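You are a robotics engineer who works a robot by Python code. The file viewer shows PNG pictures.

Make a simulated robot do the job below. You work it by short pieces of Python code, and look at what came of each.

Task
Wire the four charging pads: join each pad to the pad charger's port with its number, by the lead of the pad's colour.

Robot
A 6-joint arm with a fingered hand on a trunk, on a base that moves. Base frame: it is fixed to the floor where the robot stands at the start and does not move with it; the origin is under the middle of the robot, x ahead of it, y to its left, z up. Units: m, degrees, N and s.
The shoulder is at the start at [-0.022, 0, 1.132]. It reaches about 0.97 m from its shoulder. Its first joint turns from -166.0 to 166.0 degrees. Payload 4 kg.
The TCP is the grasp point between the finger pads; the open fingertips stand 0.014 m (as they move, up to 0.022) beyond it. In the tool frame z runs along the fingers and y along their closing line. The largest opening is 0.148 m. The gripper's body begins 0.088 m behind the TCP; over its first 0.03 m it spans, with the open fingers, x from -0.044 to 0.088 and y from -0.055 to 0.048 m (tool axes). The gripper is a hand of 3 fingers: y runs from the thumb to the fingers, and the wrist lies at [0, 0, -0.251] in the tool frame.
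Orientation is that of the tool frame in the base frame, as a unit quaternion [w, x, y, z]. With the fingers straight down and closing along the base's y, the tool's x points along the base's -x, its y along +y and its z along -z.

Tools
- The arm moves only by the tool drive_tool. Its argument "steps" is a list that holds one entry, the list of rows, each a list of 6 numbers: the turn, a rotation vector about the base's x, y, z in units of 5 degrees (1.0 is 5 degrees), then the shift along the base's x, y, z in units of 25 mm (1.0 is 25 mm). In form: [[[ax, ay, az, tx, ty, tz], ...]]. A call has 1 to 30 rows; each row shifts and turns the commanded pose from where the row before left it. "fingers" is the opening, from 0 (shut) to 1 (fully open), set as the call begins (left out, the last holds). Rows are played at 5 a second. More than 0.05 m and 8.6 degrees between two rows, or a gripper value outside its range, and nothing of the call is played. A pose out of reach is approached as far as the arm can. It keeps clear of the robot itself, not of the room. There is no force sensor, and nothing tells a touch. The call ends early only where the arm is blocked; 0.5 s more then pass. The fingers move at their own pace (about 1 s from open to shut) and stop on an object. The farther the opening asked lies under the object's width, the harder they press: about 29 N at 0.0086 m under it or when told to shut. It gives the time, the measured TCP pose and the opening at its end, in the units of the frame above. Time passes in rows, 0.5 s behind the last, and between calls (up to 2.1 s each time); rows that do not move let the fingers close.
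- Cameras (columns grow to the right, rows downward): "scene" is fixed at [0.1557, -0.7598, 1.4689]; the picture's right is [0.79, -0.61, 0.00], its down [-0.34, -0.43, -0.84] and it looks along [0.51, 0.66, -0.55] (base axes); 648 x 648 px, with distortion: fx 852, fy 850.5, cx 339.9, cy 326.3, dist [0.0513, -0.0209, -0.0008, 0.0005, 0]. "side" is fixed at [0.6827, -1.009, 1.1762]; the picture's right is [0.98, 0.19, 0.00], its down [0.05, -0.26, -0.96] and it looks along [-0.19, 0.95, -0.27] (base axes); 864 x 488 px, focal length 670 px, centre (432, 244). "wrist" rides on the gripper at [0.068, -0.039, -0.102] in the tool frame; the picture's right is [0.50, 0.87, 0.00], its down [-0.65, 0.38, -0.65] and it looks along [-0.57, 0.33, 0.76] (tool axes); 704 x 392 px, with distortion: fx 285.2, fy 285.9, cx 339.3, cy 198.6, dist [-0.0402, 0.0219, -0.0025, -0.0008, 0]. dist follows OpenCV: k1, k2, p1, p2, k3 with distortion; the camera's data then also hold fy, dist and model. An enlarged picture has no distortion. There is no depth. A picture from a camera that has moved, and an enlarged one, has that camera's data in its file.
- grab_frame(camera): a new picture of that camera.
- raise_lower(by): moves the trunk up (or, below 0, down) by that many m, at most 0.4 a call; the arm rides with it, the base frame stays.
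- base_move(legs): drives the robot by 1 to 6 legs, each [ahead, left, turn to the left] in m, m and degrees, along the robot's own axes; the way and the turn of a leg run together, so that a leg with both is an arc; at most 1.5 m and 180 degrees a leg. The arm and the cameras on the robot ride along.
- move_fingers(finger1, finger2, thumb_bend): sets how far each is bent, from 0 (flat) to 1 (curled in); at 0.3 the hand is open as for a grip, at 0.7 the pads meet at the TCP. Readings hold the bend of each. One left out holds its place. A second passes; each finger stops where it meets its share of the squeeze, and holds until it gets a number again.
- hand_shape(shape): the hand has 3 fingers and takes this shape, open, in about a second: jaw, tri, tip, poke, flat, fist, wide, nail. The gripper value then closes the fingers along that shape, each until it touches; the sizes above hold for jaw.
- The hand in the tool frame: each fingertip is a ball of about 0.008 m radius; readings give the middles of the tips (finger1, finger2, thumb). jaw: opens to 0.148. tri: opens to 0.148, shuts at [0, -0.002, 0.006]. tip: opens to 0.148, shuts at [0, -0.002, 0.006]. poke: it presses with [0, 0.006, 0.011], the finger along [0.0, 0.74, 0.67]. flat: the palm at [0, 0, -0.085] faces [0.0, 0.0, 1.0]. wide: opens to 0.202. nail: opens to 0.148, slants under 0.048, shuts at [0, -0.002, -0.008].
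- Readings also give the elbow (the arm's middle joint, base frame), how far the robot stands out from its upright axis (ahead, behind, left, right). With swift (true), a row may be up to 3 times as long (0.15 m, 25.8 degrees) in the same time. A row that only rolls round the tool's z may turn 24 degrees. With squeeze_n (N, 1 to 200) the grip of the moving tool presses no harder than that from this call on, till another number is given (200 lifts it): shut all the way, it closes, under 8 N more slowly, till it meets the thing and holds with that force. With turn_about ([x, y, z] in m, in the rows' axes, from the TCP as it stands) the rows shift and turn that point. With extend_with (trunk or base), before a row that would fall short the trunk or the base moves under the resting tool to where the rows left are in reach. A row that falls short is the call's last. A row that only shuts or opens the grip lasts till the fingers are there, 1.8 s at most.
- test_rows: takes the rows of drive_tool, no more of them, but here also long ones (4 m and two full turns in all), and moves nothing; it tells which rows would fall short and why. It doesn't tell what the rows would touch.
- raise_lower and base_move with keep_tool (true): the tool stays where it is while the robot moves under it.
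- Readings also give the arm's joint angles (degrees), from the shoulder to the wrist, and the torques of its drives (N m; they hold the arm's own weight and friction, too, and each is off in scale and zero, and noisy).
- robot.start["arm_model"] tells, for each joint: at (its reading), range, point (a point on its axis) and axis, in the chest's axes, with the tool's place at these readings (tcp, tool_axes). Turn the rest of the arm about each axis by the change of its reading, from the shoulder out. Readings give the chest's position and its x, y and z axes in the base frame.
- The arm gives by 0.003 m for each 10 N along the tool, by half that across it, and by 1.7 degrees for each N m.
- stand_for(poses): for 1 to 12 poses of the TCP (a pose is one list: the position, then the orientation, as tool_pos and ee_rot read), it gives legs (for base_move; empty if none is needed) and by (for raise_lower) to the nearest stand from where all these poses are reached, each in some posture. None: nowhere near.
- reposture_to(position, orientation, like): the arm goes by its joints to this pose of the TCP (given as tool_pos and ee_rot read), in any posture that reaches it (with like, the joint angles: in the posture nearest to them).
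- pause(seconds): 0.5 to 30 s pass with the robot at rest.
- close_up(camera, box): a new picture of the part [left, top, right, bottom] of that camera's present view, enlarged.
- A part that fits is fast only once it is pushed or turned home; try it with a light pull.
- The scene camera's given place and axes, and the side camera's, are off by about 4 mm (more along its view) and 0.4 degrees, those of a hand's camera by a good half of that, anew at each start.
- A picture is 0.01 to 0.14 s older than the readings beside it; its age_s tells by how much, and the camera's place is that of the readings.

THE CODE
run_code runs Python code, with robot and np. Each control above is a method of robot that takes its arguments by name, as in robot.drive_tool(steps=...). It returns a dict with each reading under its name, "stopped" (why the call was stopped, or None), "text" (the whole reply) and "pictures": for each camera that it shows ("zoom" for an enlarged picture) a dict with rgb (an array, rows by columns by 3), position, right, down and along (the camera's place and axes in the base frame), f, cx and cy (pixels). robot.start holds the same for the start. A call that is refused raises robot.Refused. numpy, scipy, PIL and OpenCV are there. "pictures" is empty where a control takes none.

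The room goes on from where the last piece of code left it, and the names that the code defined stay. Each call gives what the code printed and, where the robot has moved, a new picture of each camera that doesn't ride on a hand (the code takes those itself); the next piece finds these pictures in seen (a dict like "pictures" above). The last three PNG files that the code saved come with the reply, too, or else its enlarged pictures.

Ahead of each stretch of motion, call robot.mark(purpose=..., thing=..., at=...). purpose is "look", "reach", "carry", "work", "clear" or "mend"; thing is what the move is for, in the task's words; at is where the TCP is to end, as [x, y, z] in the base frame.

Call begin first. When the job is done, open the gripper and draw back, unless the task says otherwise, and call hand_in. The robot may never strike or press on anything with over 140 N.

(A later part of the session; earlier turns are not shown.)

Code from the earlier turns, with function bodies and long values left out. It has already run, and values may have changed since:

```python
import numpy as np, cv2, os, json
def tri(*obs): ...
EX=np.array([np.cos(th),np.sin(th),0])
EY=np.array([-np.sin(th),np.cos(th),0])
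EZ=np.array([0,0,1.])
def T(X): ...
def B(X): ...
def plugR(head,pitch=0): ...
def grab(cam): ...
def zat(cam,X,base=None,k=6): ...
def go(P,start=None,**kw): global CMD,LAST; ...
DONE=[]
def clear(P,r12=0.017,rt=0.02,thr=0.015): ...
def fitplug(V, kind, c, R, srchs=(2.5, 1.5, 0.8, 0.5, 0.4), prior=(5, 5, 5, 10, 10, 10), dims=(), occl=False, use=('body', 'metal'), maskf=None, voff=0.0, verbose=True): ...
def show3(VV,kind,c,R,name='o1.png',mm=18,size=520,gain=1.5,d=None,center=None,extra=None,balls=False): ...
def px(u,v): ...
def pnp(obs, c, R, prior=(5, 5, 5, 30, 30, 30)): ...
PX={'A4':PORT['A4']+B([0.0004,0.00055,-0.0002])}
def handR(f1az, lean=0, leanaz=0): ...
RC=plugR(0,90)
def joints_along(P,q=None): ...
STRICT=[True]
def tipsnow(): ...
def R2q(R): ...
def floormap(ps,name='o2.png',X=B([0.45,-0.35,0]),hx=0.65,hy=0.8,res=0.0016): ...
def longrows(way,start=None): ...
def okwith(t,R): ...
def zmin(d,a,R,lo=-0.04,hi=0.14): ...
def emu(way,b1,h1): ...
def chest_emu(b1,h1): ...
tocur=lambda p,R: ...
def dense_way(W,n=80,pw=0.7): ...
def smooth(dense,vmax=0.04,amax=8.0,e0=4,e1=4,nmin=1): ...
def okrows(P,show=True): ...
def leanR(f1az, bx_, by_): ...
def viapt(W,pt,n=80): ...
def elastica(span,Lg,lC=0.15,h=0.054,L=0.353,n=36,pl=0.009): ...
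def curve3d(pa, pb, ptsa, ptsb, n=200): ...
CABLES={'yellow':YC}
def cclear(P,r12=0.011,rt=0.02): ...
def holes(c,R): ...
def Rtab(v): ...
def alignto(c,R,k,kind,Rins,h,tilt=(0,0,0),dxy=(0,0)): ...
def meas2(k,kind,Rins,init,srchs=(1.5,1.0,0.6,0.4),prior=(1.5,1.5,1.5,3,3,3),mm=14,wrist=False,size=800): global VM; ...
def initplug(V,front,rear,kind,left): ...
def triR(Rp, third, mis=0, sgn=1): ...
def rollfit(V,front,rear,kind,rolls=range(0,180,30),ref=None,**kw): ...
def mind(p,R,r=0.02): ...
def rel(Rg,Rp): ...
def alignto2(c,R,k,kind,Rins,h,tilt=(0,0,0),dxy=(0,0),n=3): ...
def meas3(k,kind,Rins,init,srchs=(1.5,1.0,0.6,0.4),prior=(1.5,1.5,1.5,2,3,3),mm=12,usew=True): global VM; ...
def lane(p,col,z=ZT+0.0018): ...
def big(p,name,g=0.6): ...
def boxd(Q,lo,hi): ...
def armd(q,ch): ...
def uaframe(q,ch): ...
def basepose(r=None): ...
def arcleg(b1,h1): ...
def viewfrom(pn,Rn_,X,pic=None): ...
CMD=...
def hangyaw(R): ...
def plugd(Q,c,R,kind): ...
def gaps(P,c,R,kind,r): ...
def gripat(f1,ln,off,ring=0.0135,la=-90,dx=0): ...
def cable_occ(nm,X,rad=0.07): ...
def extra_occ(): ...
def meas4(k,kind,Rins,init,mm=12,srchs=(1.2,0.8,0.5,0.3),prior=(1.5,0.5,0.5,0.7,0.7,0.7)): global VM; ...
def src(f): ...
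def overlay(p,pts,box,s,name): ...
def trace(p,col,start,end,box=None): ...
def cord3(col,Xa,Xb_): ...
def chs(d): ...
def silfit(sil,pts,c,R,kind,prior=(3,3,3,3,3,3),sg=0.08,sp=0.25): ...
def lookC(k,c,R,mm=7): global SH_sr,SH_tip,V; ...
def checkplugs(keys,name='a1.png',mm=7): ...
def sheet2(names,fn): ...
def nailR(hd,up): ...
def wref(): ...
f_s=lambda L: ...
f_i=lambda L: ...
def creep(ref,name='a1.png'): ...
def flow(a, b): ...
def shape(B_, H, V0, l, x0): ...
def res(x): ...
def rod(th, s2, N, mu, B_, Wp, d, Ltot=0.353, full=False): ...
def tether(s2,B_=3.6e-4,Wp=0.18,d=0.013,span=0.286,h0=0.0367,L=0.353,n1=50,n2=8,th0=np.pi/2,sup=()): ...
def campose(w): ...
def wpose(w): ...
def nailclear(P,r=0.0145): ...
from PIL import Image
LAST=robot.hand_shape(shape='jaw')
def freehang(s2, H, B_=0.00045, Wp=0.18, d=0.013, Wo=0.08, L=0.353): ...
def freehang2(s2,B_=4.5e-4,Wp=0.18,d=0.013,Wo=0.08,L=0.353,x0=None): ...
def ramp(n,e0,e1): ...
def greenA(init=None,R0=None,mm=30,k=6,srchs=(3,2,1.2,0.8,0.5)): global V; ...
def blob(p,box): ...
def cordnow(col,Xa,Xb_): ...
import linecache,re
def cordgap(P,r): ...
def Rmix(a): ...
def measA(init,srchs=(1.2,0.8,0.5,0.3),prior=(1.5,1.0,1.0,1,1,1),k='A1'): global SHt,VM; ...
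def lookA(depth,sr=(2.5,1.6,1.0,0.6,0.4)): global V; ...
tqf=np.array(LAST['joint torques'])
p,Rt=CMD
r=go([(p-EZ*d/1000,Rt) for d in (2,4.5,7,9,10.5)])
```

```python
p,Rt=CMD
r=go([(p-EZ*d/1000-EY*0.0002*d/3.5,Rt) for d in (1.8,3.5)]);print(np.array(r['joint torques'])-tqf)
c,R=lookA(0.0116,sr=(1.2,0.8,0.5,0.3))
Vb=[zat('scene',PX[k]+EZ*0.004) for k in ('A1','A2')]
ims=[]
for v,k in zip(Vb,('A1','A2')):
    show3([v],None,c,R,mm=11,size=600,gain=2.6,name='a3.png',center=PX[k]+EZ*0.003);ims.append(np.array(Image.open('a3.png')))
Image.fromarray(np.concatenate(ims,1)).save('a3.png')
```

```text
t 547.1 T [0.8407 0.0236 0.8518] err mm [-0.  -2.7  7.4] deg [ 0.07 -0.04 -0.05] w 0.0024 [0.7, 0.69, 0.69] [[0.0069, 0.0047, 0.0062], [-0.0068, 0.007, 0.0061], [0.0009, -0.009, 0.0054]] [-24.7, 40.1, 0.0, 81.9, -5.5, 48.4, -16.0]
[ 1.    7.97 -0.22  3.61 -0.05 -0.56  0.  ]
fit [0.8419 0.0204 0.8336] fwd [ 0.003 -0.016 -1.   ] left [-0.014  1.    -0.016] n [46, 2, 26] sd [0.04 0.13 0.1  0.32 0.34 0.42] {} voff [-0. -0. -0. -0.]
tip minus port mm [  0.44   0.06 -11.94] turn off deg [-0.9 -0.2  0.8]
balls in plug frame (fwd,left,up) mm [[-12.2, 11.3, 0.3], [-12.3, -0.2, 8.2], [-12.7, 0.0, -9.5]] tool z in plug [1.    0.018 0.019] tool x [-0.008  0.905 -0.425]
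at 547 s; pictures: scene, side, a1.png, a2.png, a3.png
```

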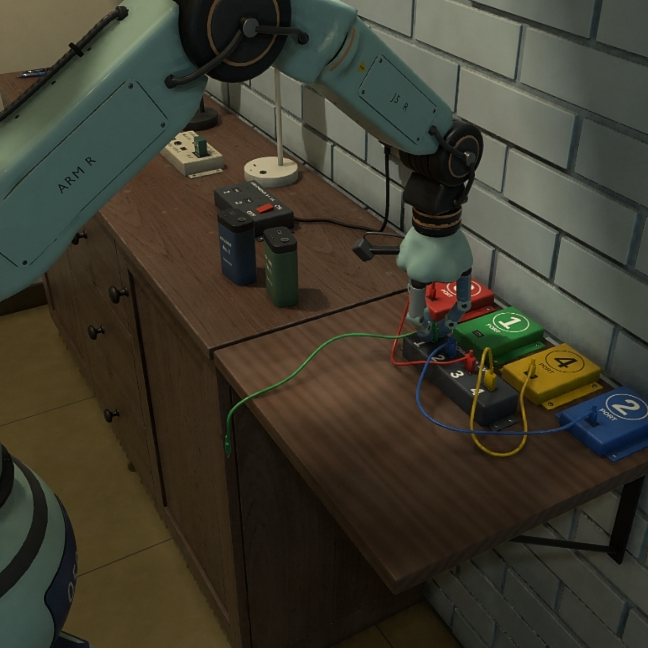

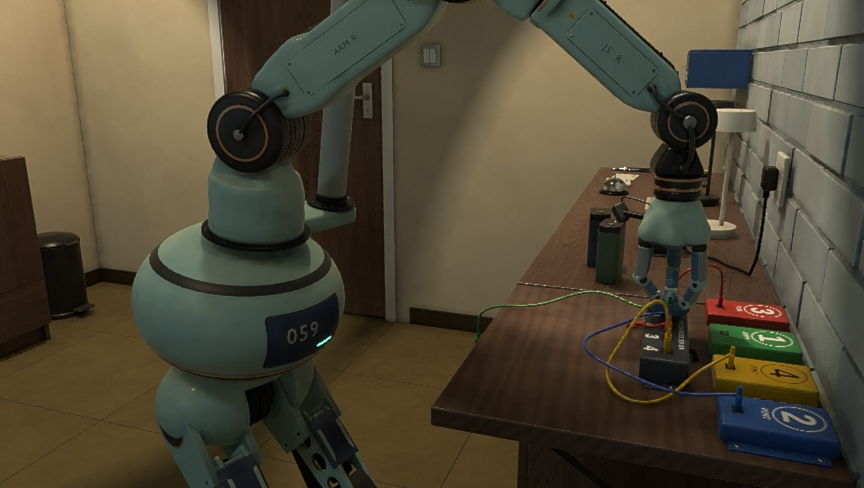

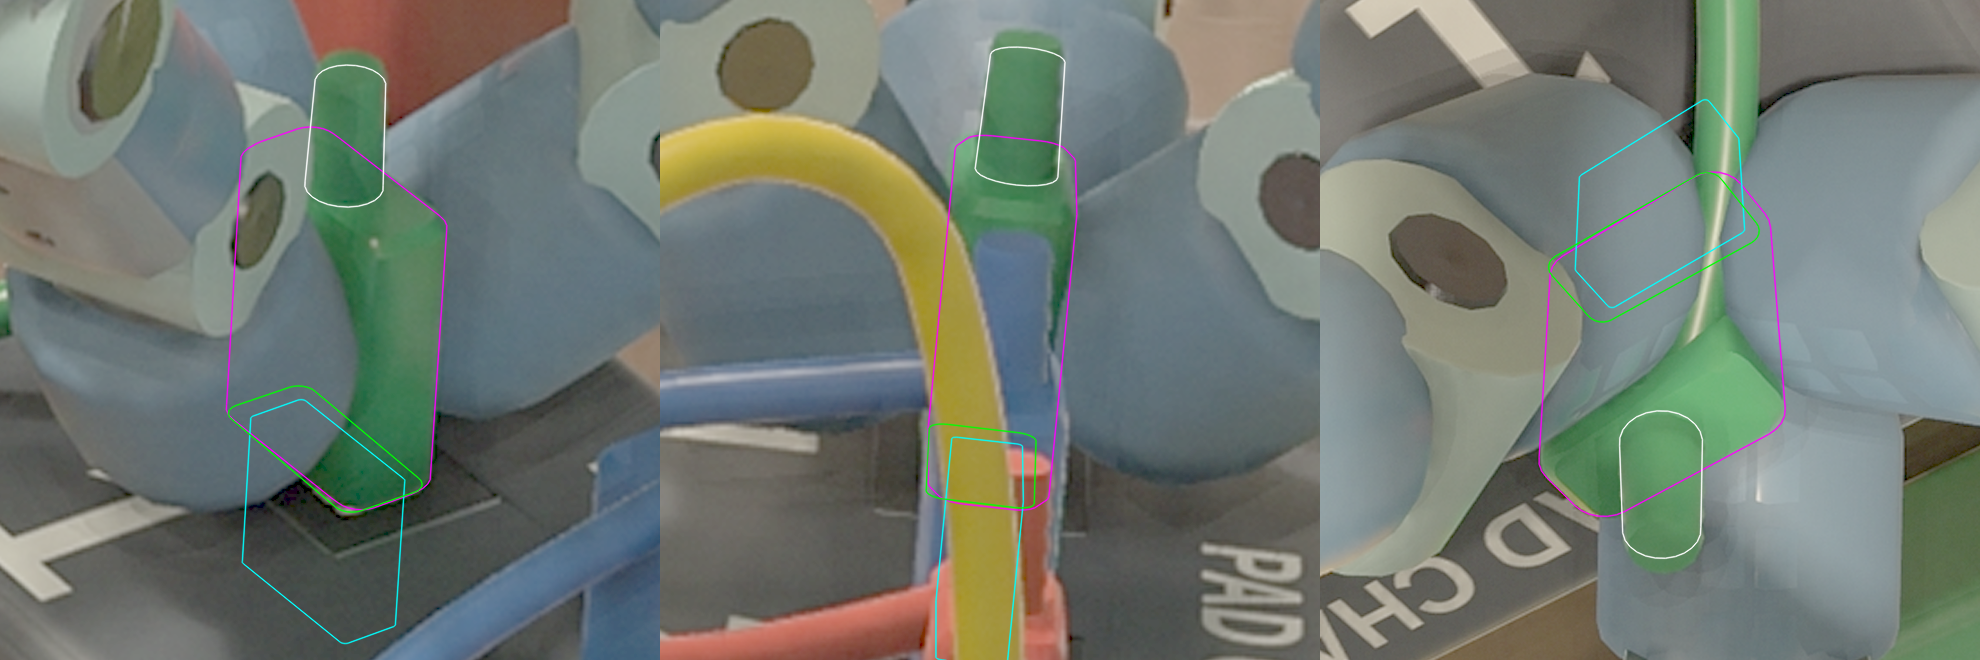

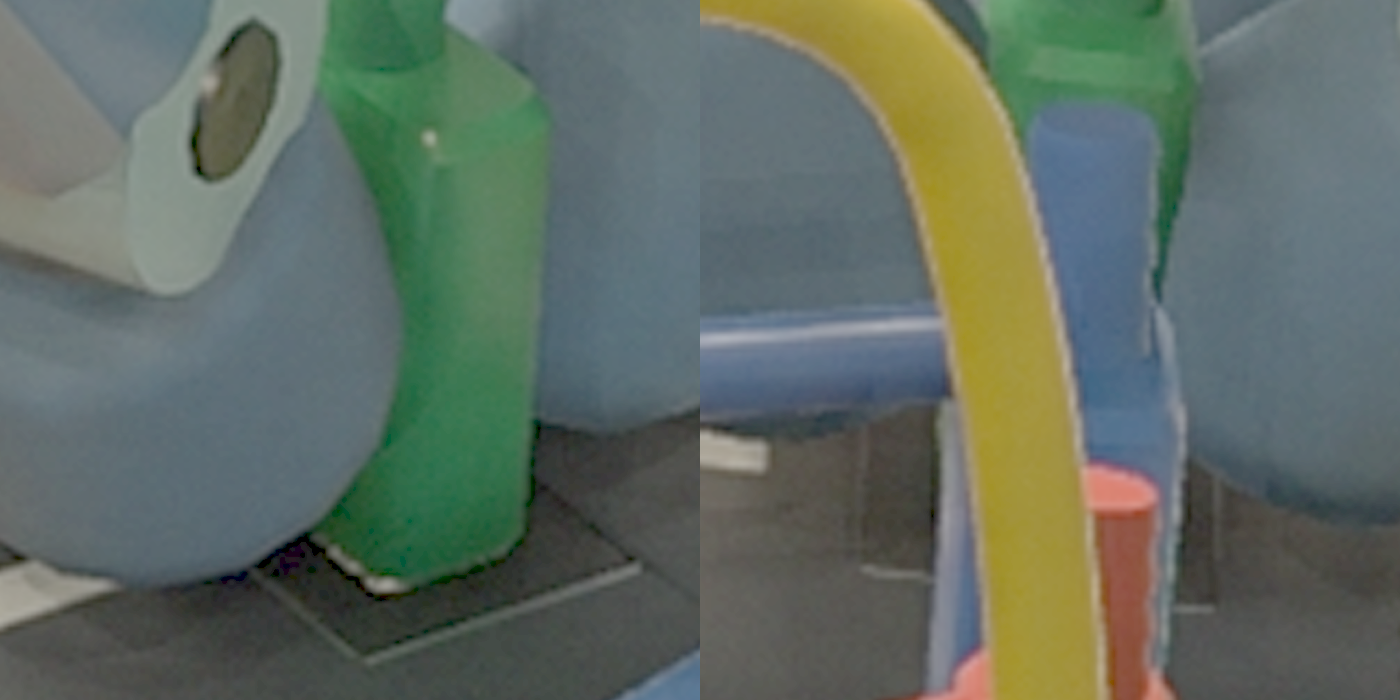

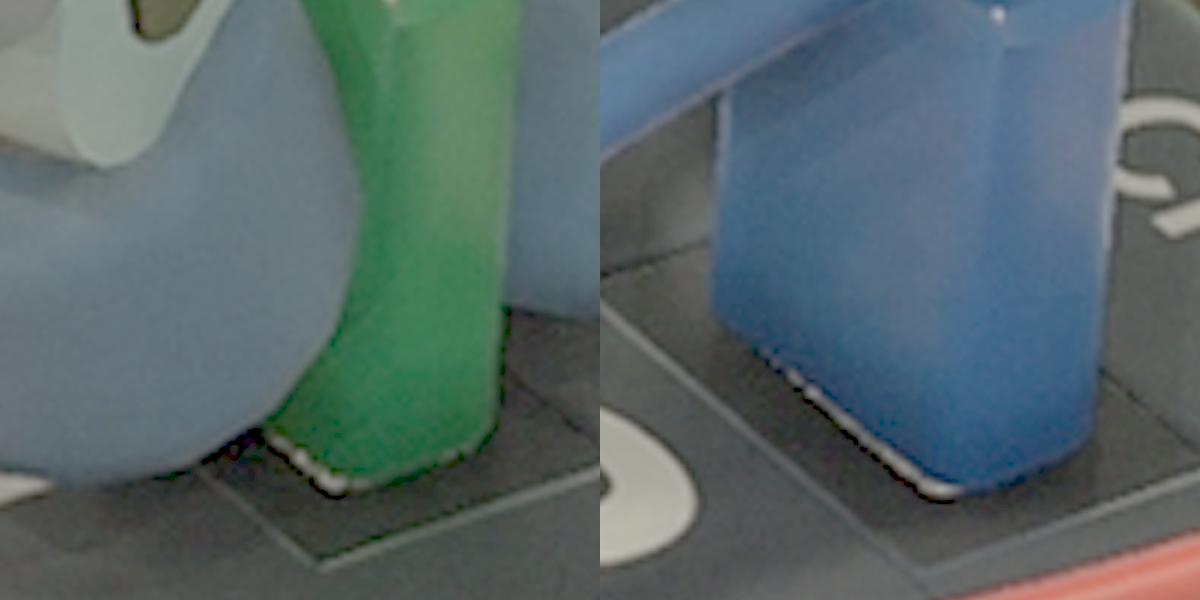

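```python
p,Rt=CMD
v0=Vb[0]
r=go([(p-EZ*0.002,Rt)]);print(np.array(r['joint torques'])-tqf)
v1=zat('scene',PX['A1']+EZ*0.004)
ims=[]
for v,k in ((v0,'A1'),(v1,'A1'),(Vb[1],'A2')):
    show3([v],None,c,R,mm=9,size=600,gain=2.6,name='a3.png',center=PX[k]+EZ*0.002-EY*0.002);ims.append(np.array(Image.open('a3.png')))
c,R=lookA(0.0116,sr=(1.2,0.8,0.5,0.3))
Image.fromarray(np.concatenate(ims,1)).save('a3.png')
```

```text
t 547.6 T [0.8407 0.0236 0.8513] err mm [-0.  -2.7  8.9] deg [-0.04 -0.24 -0.05] w 0.0026 [0.7, 0.69, 0.69] [[0.0069, 0.0047, 0.0062], [-0.0068, 0.007, 0.0061], [0.0009, -0.009, 0.0054]] [-24.7, 40.1, 0.0, 81.8, -5.5, 48.3, -16.0]
[ 0.79  9.73 -0.35  4.31 -0.06 -0.65  0.04]
fit [0.842  0.0203 0.8335] fwd [ 0.001 -0.019 -1.   ] left [-0.014  1.    -0.019] n [46, 1, 27] sd [0.04 0.12 0.1  0.33 0.34 0.41] {} voff [-0. -0. -0. -0.]
tip minus port mm [  0.44  -0.04 -12.  ] turn off deg [-1.1 -0.   0.8]
balls in plug frame (fwd,left,up) mm [[-11.8, 11.3, 0.3], [-11.9, -0.1, 8.2], [-12.2, 0.0, -9.6]] tool z in plug [1.    0.019 0.024] tool x [-0.007  0.905 -0.424]
at 548 s; pictures: scene, side, a1.png, a2.png, a3.png
```

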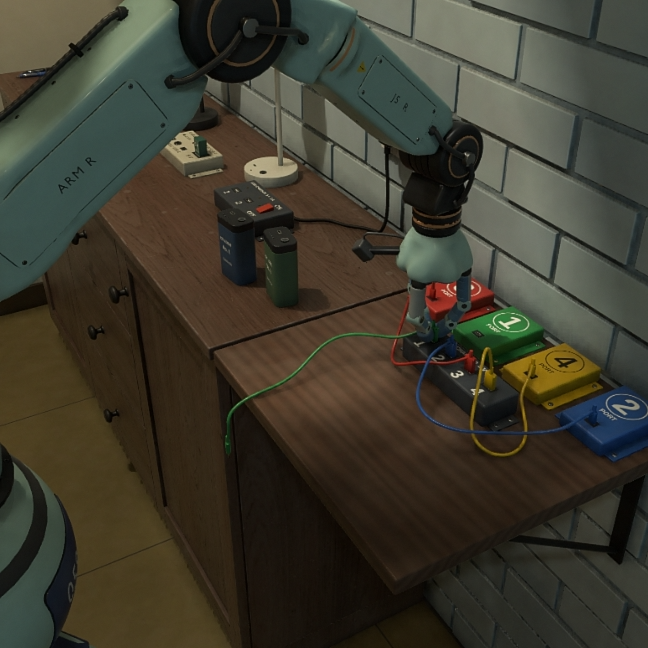

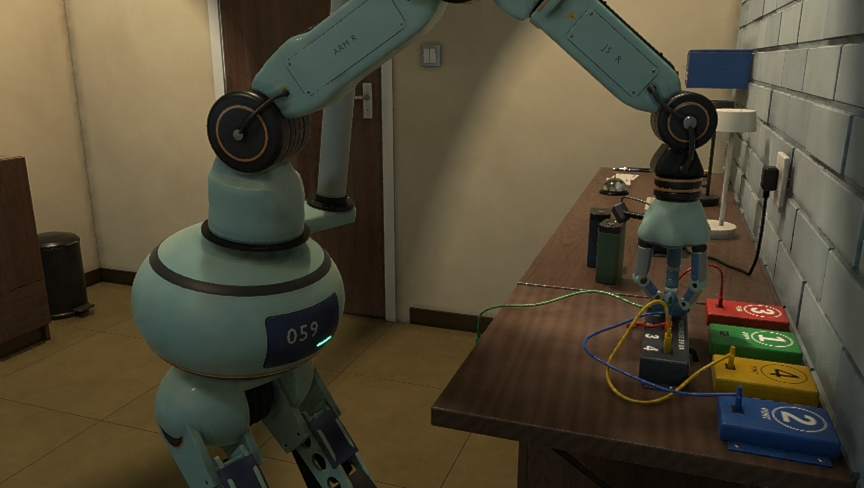

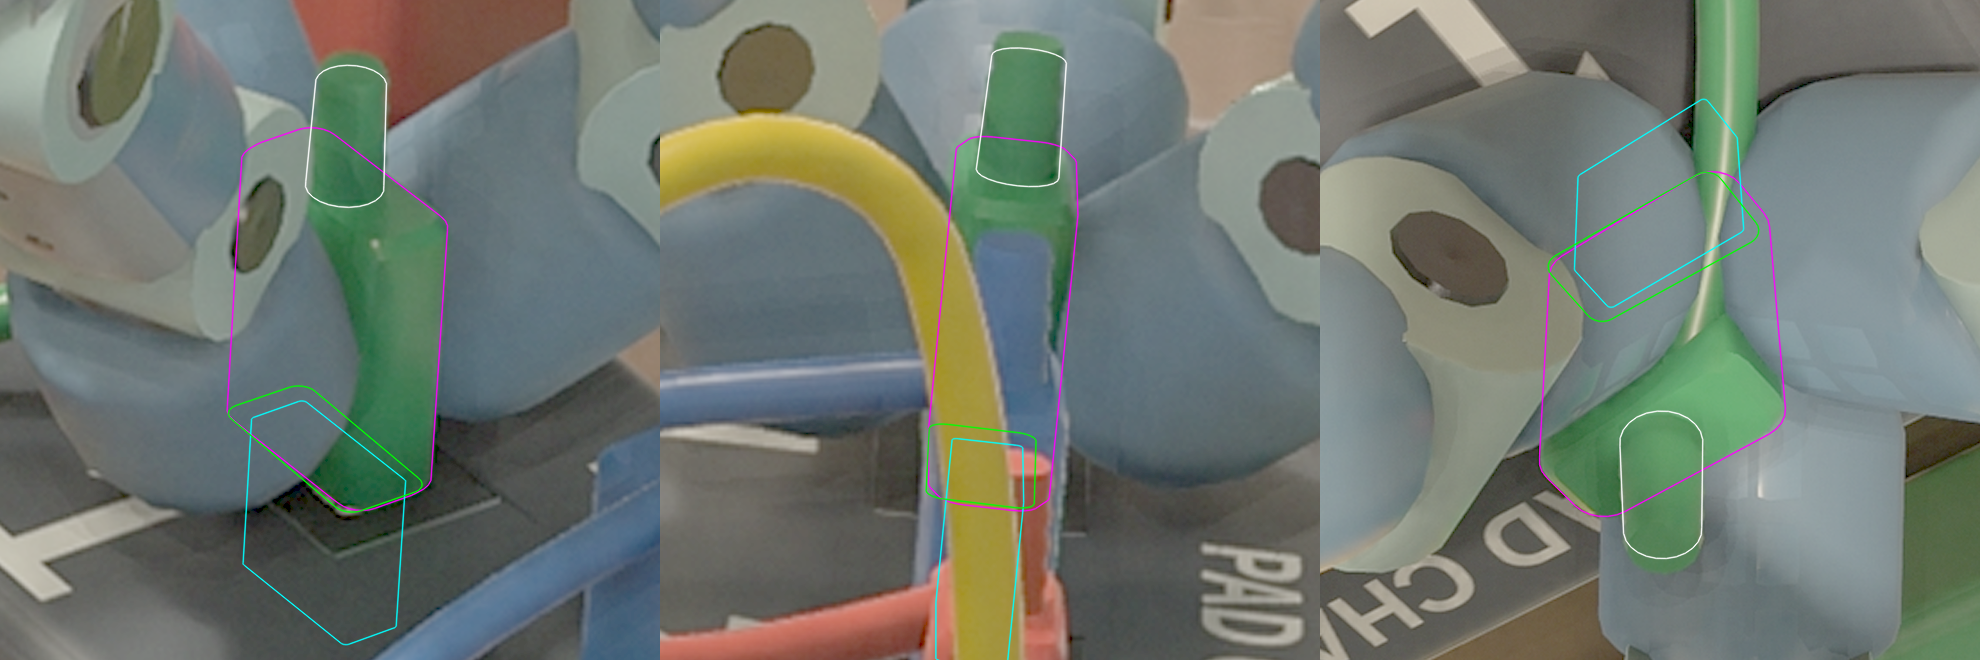

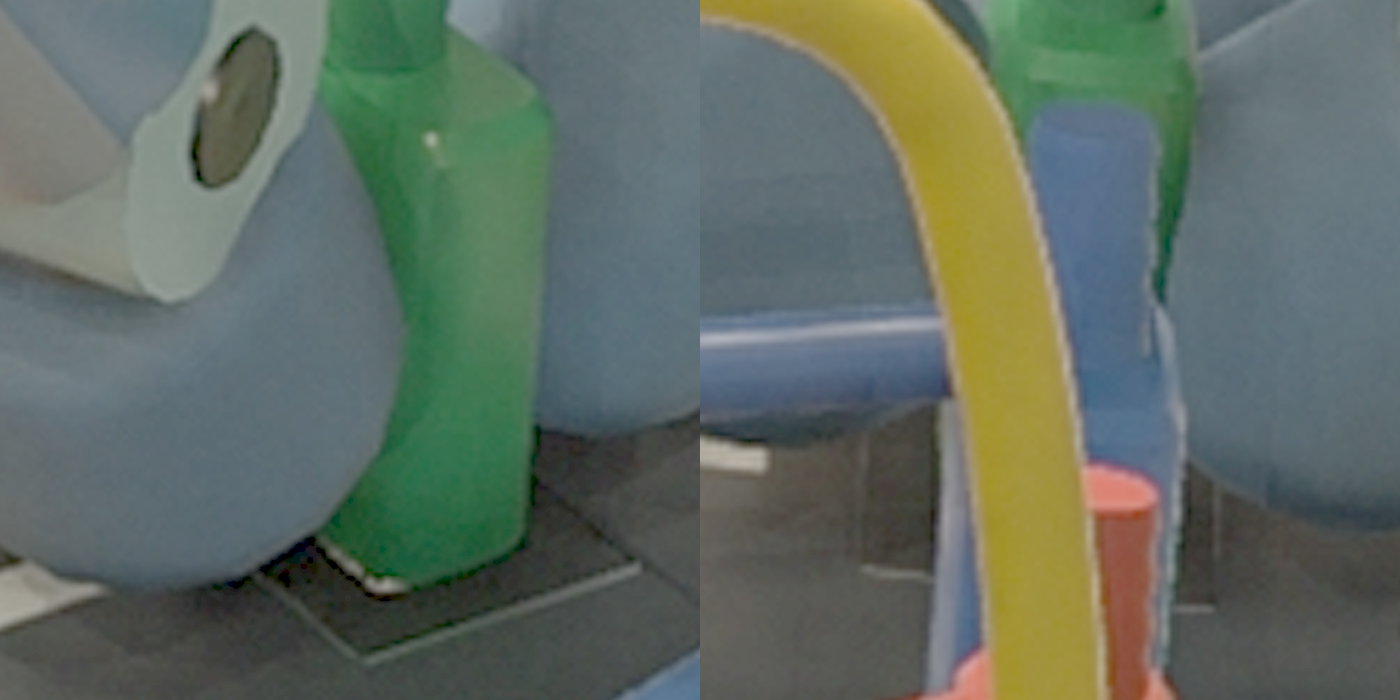

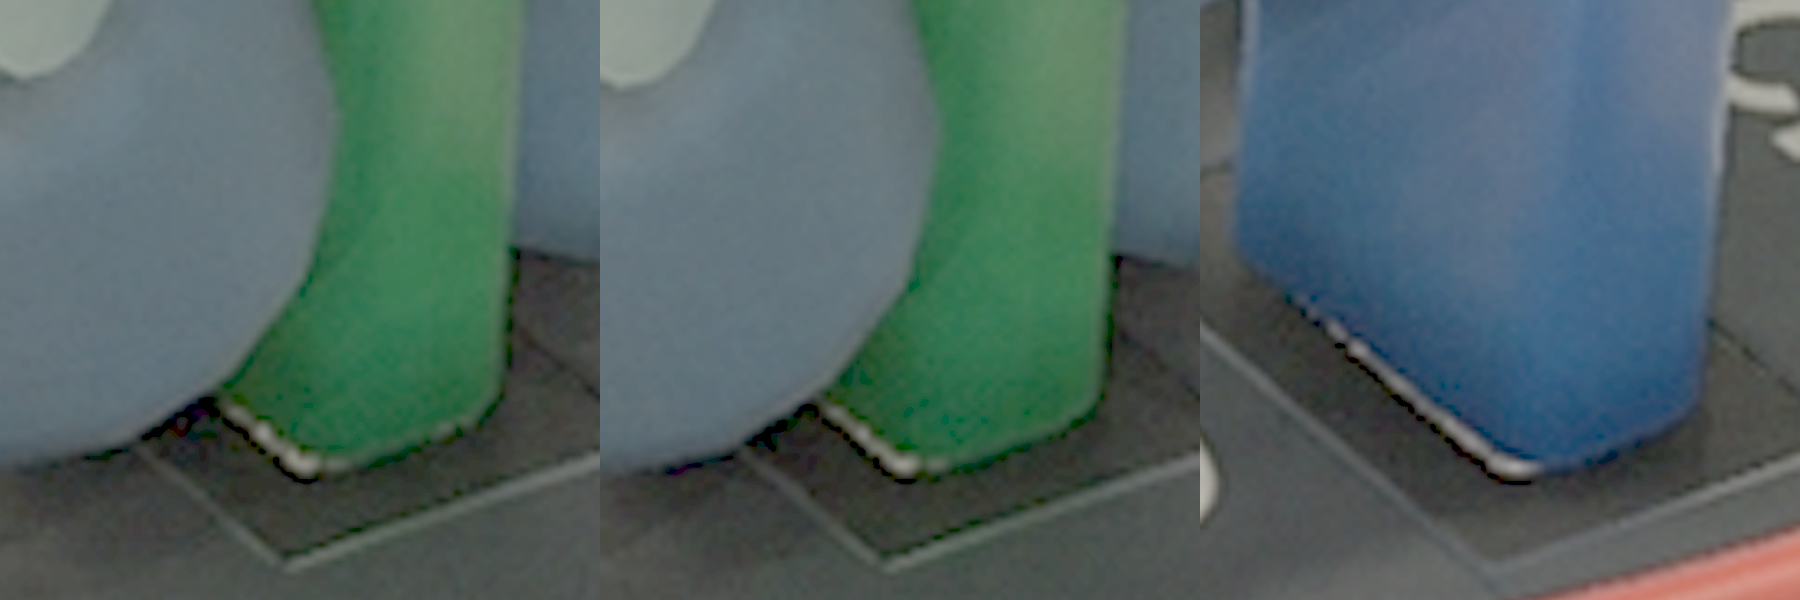

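```python
DONE.append('A1')
p,Rt=CMD
Pu=[(p+EZ*d/1000,Rt) for d in (4,7.8)]
Po=[(p+EZ*d/1000,Rt) for d in (8.2,8.8,10,15,25,37,47)]
cclear(Po,0.02,0.02);clear(Po,0.02,0.02,thr=0.01)
robot.mark(purpose='clear',thing='large plug of the green lead',at=[float(x) for x in Po[-1][0]])
r=go(Pu);print(np.array(r['joint torques'])-tqf)
go(Po,fingers=0.16)
checkplugs(['A1','A2'],'a1.png',9)
sc=grab('scene');si=grab('side')
XC,e=tri((sc,227,445),(si,476,341));print(T(XC),e)
V=[zat('scene',XC),zat('side',XC)]
show3(V,None,XC,RC,mm=30,size=700,gain=2.4,name='a2.png',center=XC+EZ*0.008)
```

```text
cords: {'yellow': (np.float64(76.1), 'palm', 0), 'red': (np.float64(10.8), 'f1mid', 0), 'blue': (np.float64(26.9), 'thmid', 0)}
clear: {'charger/f1tip': (2.6, 0), 'charger/f2tip': (2.9, 0), 'charger/thtip': (2.1, 0), 'plugA1/f2tip': (4.2, 0), 'plugA1/thtip': (6.3, 0), 'srA1/f2tip': (5.3, 0), 'srA1/thtip': (7.3, 0)}
t 548.3 T [0.8407 0.0237 0.8523] err mm [-0.  -2.6  2.1] deg [-0.03  0.27 -0.05] w 0.0022 [0.7, 0.69, 0.69] [[0.0069, 0.0047, 0.0062], [-0.0068, 0.007, 0.0061], [0.0009, -0.009, 0.0054]] [-24.7, 39.9, 0.0, 81.8, -5.5, 48.7, -16.1]
[ 0.1   1.47 -0.16  0.28  0.13 -0.38 -0.06]
t 550.8 T [0.8402 0.0236 0.8895] err mm [-0.5 -2.6  0.1] deg [-0.03  0.27 -0.05] w 0.0252 [0.63, 0.64, 0.63] [[0.0173, 0.0105, 0.0059], [-0.0172, 0.0098, 0.0063], [0.0004, -0.0204, 0.006]] [-24.9, 36.7, 0.0, 81.1, -5.2, 52.7, -16.3]
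A1 tip minus port mm [  0.1   -0.24 -11.86] turn off deg [-0.4 -0.2  1.2]
A2 tip minus port mm [  0.22   0.02 -12.06] turn off deg [-1.   0.5 -0.5]
[0.5552 0.064  0.7379] [0.0010357180319137869, 0.0010357180319137105]
at 551 s; pictures: scene, side, a1.png, a2.png
```

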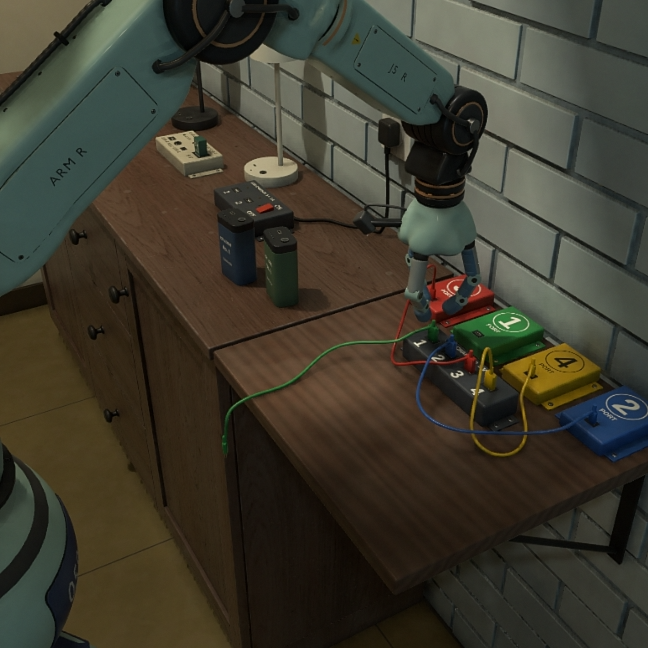

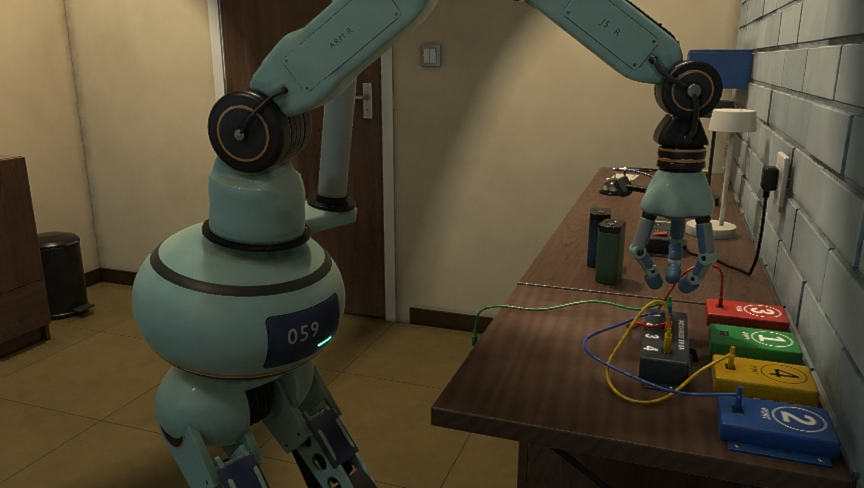

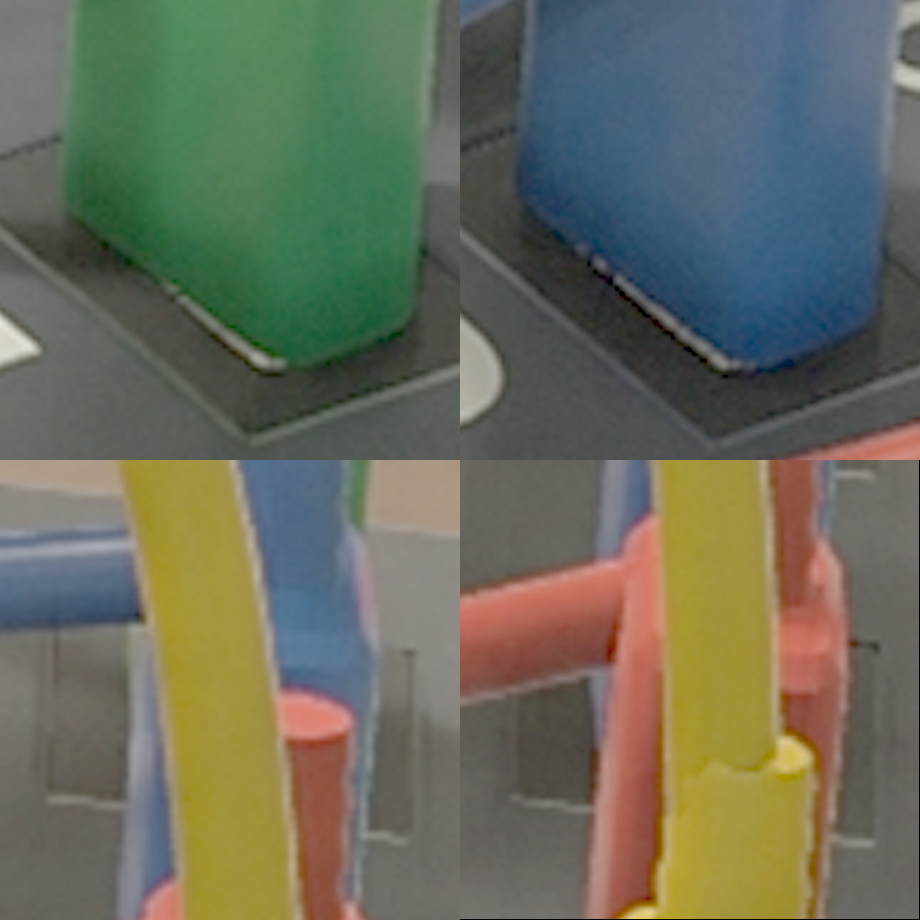

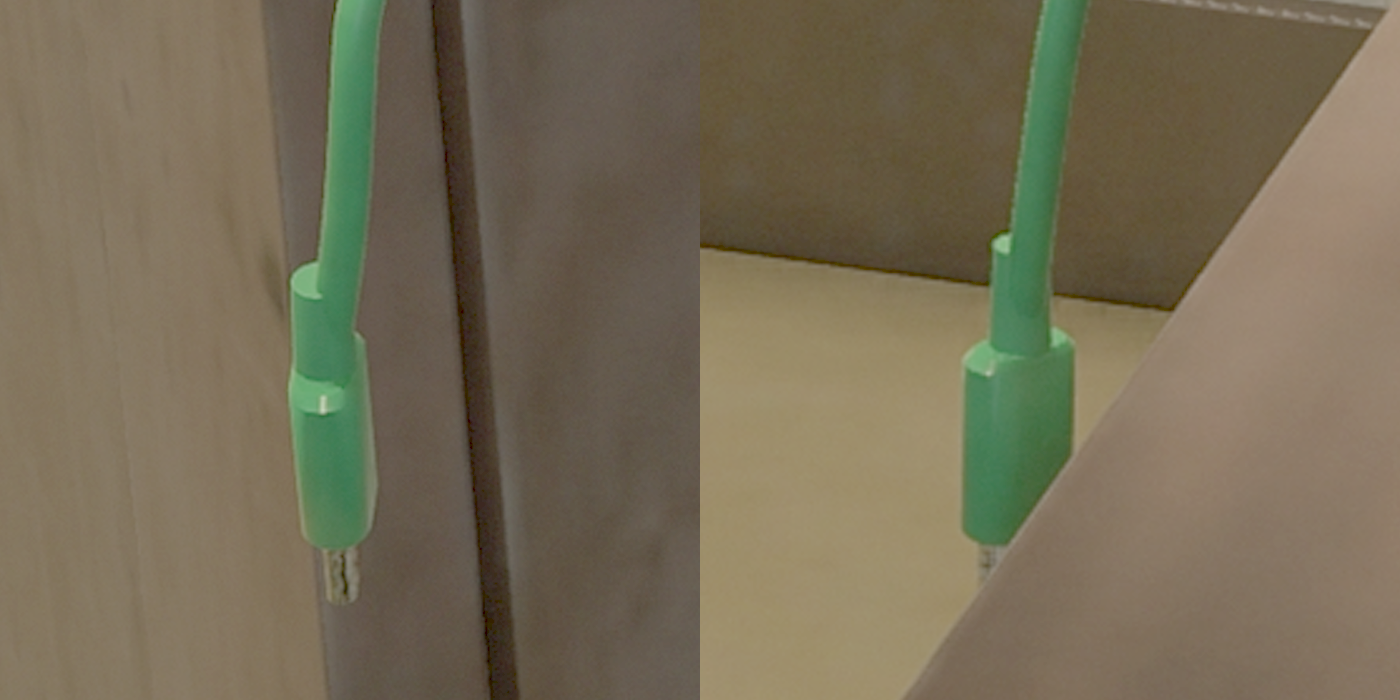

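```python
STRICT[0]=False
ob=[((-0.026,0,0),px(318,282)),((-0.026,0,0),px(1018,243)),((0.007,-0.0036,0),px(342,598)),((-0.0163,-0.0052,0),px(318,402)),((-0.0163,-0.0052,0),px(982,368))]
c0,R0=pnp(ob,XC-EZ*0.004,plugR(-27,90),prior=(4,4,4,15,5,5))
cH,RH,d,VV=fitplug(V,'C',c0,R0,srchs=(1.2,0.8,0.5),prior=(3,3,3,15,6,6),use=('body','metal','sr'),maskf=lambda X:X[2]>c0[2]-0.0071)
show3(V,'C',cH,RH,mm=22,size=700,gain=2.4,name='a1.png',center=cH+EZ*0.008);print('top az',hangyaw(RH),'pin',T(cH-RH[:,0]*0.0165))
Cg=cordnow('g',cH-RH[:,0]*0.0165,PX['A1']+EZ*0.021-EX*0.008)
print(np.round(T(Cg[::max(1,len(Cg)//24)]),4));print(np.linalg.norm(np.diff(Cg[::8],axis=0),axis=1).sum())
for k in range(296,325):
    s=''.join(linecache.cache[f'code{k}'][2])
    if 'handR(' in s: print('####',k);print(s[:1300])
```

```text
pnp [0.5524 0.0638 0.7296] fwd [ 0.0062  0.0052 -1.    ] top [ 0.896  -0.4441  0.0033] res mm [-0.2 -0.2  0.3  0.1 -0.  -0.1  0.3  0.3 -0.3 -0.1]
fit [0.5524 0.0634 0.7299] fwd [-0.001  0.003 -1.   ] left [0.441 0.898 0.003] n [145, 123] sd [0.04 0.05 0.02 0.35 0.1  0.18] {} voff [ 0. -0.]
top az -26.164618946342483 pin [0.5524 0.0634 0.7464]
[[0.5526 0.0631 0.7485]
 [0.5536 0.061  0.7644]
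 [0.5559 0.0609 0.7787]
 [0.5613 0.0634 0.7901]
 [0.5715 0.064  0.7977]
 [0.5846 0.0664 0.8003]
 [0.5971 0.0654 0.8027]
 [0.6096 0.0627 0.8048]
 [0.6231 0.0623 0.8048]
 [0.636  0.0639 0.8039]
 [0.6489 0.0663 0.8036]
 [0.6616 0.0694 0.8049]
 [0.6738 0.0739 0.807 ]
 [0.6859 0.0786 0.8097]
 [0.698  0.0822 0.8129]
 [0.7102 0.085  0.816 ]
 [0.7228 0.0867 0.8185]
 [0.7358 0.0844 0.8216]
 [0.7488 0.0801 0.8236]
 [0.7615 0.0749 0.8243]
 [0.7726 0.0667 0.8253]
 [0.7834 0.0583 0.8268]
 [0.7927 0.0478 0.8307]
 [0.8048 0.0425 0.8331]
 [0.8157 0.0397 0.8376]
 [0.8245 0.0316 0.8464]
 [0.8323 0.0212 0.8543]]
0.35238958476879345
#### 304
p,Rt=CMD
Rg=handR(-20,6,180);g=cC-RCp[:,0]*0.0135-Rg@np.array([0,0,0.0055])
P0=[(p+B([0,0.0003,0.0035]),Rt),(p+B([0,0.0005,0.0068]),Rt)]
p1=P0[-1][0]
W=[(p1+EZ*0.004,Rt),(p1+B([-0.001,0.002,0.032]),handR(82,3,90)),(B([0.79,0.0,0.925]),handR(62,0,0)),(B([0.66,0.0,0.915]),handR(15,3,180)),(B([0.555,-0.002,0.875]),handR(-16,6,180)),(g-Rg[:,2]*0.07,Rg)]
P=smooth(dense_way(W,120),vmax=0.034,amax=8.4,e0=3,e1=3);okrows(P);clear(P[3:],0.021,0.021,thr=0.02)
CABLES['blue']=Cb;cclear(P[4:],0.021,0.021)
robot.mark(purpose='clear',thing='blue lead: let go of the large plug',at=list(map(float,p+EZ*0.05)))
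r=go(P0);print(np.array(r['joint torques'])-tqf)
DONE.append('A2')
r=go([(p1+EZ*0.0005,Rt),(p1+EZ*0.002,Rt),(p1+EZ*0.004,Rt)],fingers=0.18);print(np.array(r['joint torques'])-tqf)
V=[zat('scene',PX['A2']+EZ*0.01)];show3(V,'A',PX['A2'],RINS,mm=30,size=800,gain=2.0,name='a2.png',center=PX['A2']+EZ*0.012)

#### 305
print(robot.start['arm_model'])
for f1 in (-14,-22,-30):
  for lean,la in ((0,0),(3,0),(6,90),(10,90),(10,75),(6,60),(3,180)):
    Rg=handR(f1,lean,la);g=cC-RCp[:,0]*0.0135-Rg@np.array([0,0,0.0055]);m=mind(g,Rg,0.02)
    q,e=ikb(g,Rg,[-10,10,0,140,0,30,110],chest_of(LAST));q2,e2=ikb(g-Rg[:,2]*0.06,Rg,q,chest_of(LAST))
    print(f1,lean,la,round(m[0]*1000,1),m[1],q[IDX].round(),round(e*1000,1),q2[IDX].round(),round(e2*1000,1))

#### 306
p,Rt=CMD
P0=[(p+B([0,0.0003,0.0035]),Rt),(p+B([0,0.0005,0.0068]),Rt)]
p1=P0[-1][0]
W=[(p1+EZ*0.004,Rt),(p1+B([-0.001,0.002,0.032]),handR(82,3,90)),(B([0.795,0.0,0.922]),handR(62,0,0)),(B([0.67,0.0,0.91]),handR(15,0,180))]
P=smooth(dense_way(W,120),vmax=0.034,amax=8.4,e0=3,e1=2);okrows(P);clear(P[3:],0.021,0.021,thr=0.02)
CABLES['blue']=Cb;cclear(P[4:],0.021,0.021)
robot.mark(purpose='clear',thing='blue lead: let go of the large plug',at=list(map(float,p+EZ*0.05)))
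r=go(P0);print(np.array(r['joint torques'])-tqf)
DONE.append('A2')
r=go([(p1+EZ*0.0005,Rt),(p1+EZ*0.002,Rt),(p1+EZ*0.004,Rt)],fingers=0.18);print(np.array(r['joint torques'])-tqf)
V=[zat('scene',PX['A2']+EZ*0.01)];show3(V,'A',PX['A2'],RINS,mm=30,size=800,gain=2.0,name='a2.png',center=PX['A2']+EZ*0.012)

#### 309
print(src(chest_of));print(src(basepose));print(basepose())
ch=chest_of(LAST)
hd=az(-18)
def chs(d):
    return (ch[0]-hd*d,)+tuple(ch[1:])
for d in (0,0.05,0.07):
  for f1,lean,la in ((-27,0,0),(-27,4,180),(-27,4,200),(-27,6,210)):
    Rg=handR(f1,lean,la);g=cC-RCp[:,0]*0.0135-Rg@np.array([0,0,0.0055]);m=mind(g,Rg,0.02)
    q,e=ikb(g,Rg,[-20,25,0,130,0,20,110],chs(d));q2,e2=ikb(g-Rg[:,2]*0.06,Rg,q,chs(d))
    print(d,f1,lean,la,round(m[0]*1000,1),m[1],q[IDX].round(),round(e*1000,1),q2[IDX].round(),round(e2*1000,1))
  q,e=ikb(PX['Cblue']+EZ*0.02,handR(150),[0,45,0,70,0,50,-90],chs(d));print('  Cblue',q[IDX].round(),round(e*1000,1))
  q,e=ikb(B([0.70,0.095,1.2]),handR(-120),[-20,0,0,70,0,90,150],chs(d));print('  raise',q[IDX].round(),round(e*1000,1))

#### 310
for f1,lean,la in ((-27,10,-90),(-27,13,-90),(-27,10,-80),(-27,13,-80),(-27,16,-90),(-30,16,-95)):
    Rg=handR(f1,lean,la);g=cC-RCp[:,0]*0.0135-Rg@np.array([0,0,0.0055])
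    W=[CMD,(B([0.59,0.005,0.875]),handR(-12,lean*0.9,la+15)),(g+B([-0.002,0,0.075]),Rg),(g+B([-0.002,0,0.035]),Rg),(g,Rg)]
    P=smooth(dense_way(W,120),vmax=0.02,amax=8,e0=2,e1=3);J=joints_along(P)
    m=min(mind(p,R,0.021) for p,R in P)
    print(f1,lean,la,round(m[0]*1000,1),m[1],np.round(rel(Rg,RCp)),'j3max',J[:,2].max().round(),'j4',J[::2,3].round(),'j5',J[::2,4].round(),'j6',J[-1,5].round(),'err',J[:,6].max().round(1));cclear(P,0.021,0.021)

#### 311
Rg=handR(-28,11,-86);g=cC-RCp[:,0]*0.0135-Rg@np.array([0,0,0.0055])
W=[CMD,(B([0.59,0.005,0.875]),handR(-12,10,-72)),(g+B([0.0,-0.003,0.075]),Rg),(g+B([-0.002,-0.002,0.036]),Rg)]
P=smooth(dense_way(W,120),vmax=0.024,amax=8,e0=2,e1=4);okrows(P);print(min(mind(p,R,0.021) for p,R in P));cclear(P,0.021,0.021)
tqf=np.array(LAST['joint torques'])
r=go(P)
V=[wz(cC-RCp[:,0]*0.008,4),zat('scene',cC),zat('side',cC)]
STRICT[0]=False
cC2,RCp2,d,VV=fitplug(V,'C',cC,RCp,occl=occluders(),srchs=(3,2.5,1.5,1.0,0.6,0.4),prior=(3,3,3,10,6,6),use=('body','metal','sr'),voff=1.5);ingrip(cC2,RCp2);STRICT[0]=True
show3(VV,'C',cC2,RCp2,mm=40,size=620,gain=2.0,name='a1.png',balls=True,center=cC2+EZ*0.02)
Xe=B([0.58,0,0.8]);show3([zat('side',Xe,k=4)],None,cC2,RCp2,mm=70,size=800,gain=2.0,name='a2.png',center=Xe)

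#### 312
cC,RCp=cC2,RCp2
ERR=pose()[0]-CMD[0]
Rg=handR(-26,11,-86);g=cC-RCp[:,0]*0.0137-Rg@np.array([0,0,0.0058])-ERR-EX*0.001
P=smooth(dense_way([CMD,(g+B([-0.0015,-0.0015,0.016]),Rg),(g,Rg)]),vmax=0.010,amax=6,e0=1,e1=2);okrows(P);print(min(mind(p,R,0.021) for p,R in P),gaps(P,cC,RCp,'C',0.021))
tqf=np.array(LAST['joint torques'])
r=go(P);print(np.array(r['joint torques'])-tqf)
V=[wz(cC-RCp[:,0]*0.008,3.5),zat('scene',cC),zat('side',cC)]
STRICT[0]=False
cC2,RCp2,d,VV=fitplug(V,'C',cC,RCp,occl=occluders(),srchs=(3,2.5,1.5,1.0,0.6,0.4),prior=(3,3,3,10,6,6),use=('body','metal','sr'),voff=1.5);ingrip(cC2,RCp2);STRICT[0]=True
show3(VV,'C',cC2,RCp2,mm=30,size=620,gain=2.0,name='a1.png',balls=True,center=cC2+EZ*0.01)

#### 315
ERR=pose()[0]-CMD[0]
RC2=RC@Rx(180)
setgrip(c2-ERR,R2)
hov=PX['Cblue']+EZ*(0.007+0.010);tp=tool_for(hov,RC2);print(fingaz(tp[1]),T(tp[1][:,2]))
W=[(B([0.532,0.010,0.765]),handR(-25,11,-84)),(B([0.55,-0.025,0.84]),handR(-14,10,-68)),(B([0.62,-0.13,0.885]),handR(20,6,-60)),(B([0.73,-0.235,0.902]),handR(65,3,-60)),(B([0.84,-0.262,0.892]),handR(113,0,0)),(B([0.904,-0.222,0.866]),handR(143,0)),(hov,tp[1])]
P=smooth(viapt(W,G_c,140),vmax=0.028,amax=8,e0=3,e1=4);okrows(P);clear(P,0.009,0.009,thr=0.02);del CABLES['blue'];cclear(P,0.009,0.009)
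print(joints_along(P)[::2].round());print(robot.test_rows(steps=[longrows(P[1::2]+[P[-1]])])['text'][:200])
at 551 s; pictures: a1.png
```

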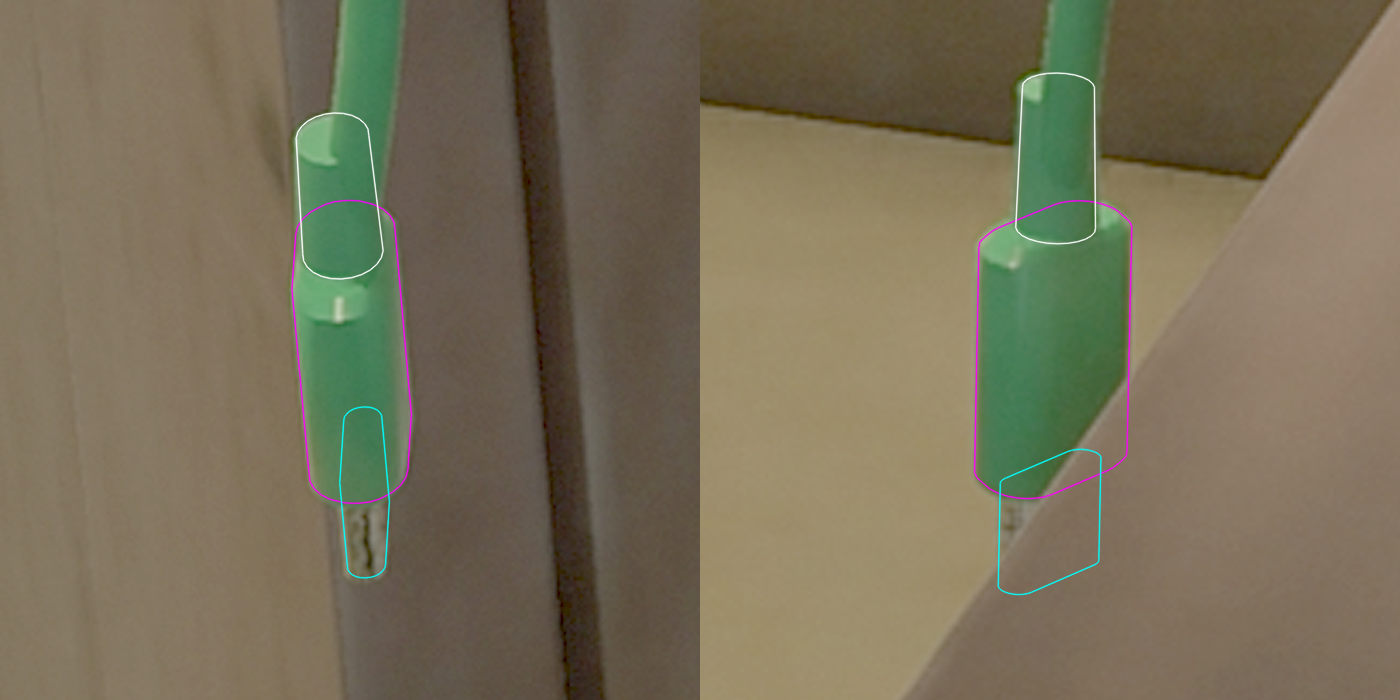

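```python
cg=Cg;CABLES['green']=Cg
for f1 in (60,):
  for lean,la in ((0,0),(4,180),(7,180),(7,210),(8,240),(10,-90),(10,-110),(12,-100),(8,120),(10,90),(8,150),(4,0)):
    Rg=handR(f1,lean,la);g=cH-RH[:,0]*0.0138-Rg@np.array([0,0,0.0058])-EX*0.001
    W=[CMD,(B([0.80,0.03,0.93]),handR(84,2,180)),(B([0.66,0.055,0.915]),handR(70,lean*0.6,la)),(g+B([0.004,0,0.105]),Rg),(g+B([-0.003,0,0.04]),Rg),(g,Rg)]
    P=smooth(dense_way(W,120),vmax=0.025,amax=8,e0=2,e1=3);J=joints_along(P)
    m=min(mind(p,R,0.0205) for p,R in P)
    print(f1,lean,la,round(m[0]*1000,1),m[1],cordgap(P[8:],0.0205),'j3max',J[:,2].max().round(),'j4',J[-9::2,3].round(),'j5',J[-9::2,4].round(),'j6',J[-1,5].round(),'err',J[:,6].max().round(1))
```

```text
60 0 0 5.2 f2prox (5.7, 'f2tip') j3max 140.0 j4 [-11. -15. -26. -47. -64.] j5 [31. 22. 13.  8.  6.] j6 81.0 err 0.0
60 4 180 8.3 f1prox (5.8, 'f2tip') j3max 143.0 j4 [ -15.  -24.  -50.  -98. -118.] j5 [27. 18.  9.  7.  8.] j6 136.0 err 0.0
60 7 180 10.7 f1prox (5.8, 'f2tip') j3max 145.0 j4 [ -19.  -35.  -80. -126. -137.] j5 [24. 15.  9. 10. 12.] j6 156.0 err 0.0
60 7 210 9.8 f2prox (5.7, 'f2tip') j3max 145.0 j4 [ -10.  -19.  -74. -149. -158.] j5 [23. 13.  4.  7. 10.] j6 174.0 err 0.0
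60 8 240 8.1 f2prox (5.5, 'f2tip') j3max 144.0 j4 [  0.   3.  15. -12.  -8.] j5 [24. 13.  3. -4. -7.] j6 21.0 err 0.0
60 10 -90 5.2 f1prox (5.1, 'f2tip') j3max 142.0 j4 [  8.  16.  33.  75. 102.] j5 [28. 19. 10.  6.  6.] j6 -92.0 err 0.0
60 10 -110 7.6 f2prox (5.3, 'f2tip') j3max 144.0 j4 [  7.  15.  52. 136. 149.] j5 [24. 14.  5.  6.  8.] j6 -139.0 err 0.0
60 12 -100 6.6 f2prox (5.1, 'f2tip') j3max 144.0 j4 [ 13.  25.  58. 109. 125.] j5 [25. 16.  8.  7.  9.] j6 -117.0 err 0.0
60 8 120 8.1 f1prox (5.9, 'f2tip') j3max 141.0 j4 [-25. -37. -56. -77. -88.] j5 [31. 25. 18. 15. 14.] j6 111.0 err 0.0
60 10 90 5.2 f2prox (5.9, 'f2tip') j3max 137.0 j4 [-24. -32. -42. -55. -61.] j5 [37. 31. 24. 19. 18.] j6 85.0 err 0.0
60 8 150 10.5 f1prox (5.9, 'f2tip') j3max 144.0 j4 [ -26.  -42.  -73. -104. -116.] j5 [26. 19. 13. 13. 14.] j6 137.0 err 0.0
60 4 0 2.2 f1prox (5.6, 'f2tip') j3max 137.0 j4 [ -8. -10. -14. -21. -26.] j5 [35. 27. 18. 12. 10.] j6 42.0 err 0.0
at 551 s; pictures: none, as the robot has not moved
```

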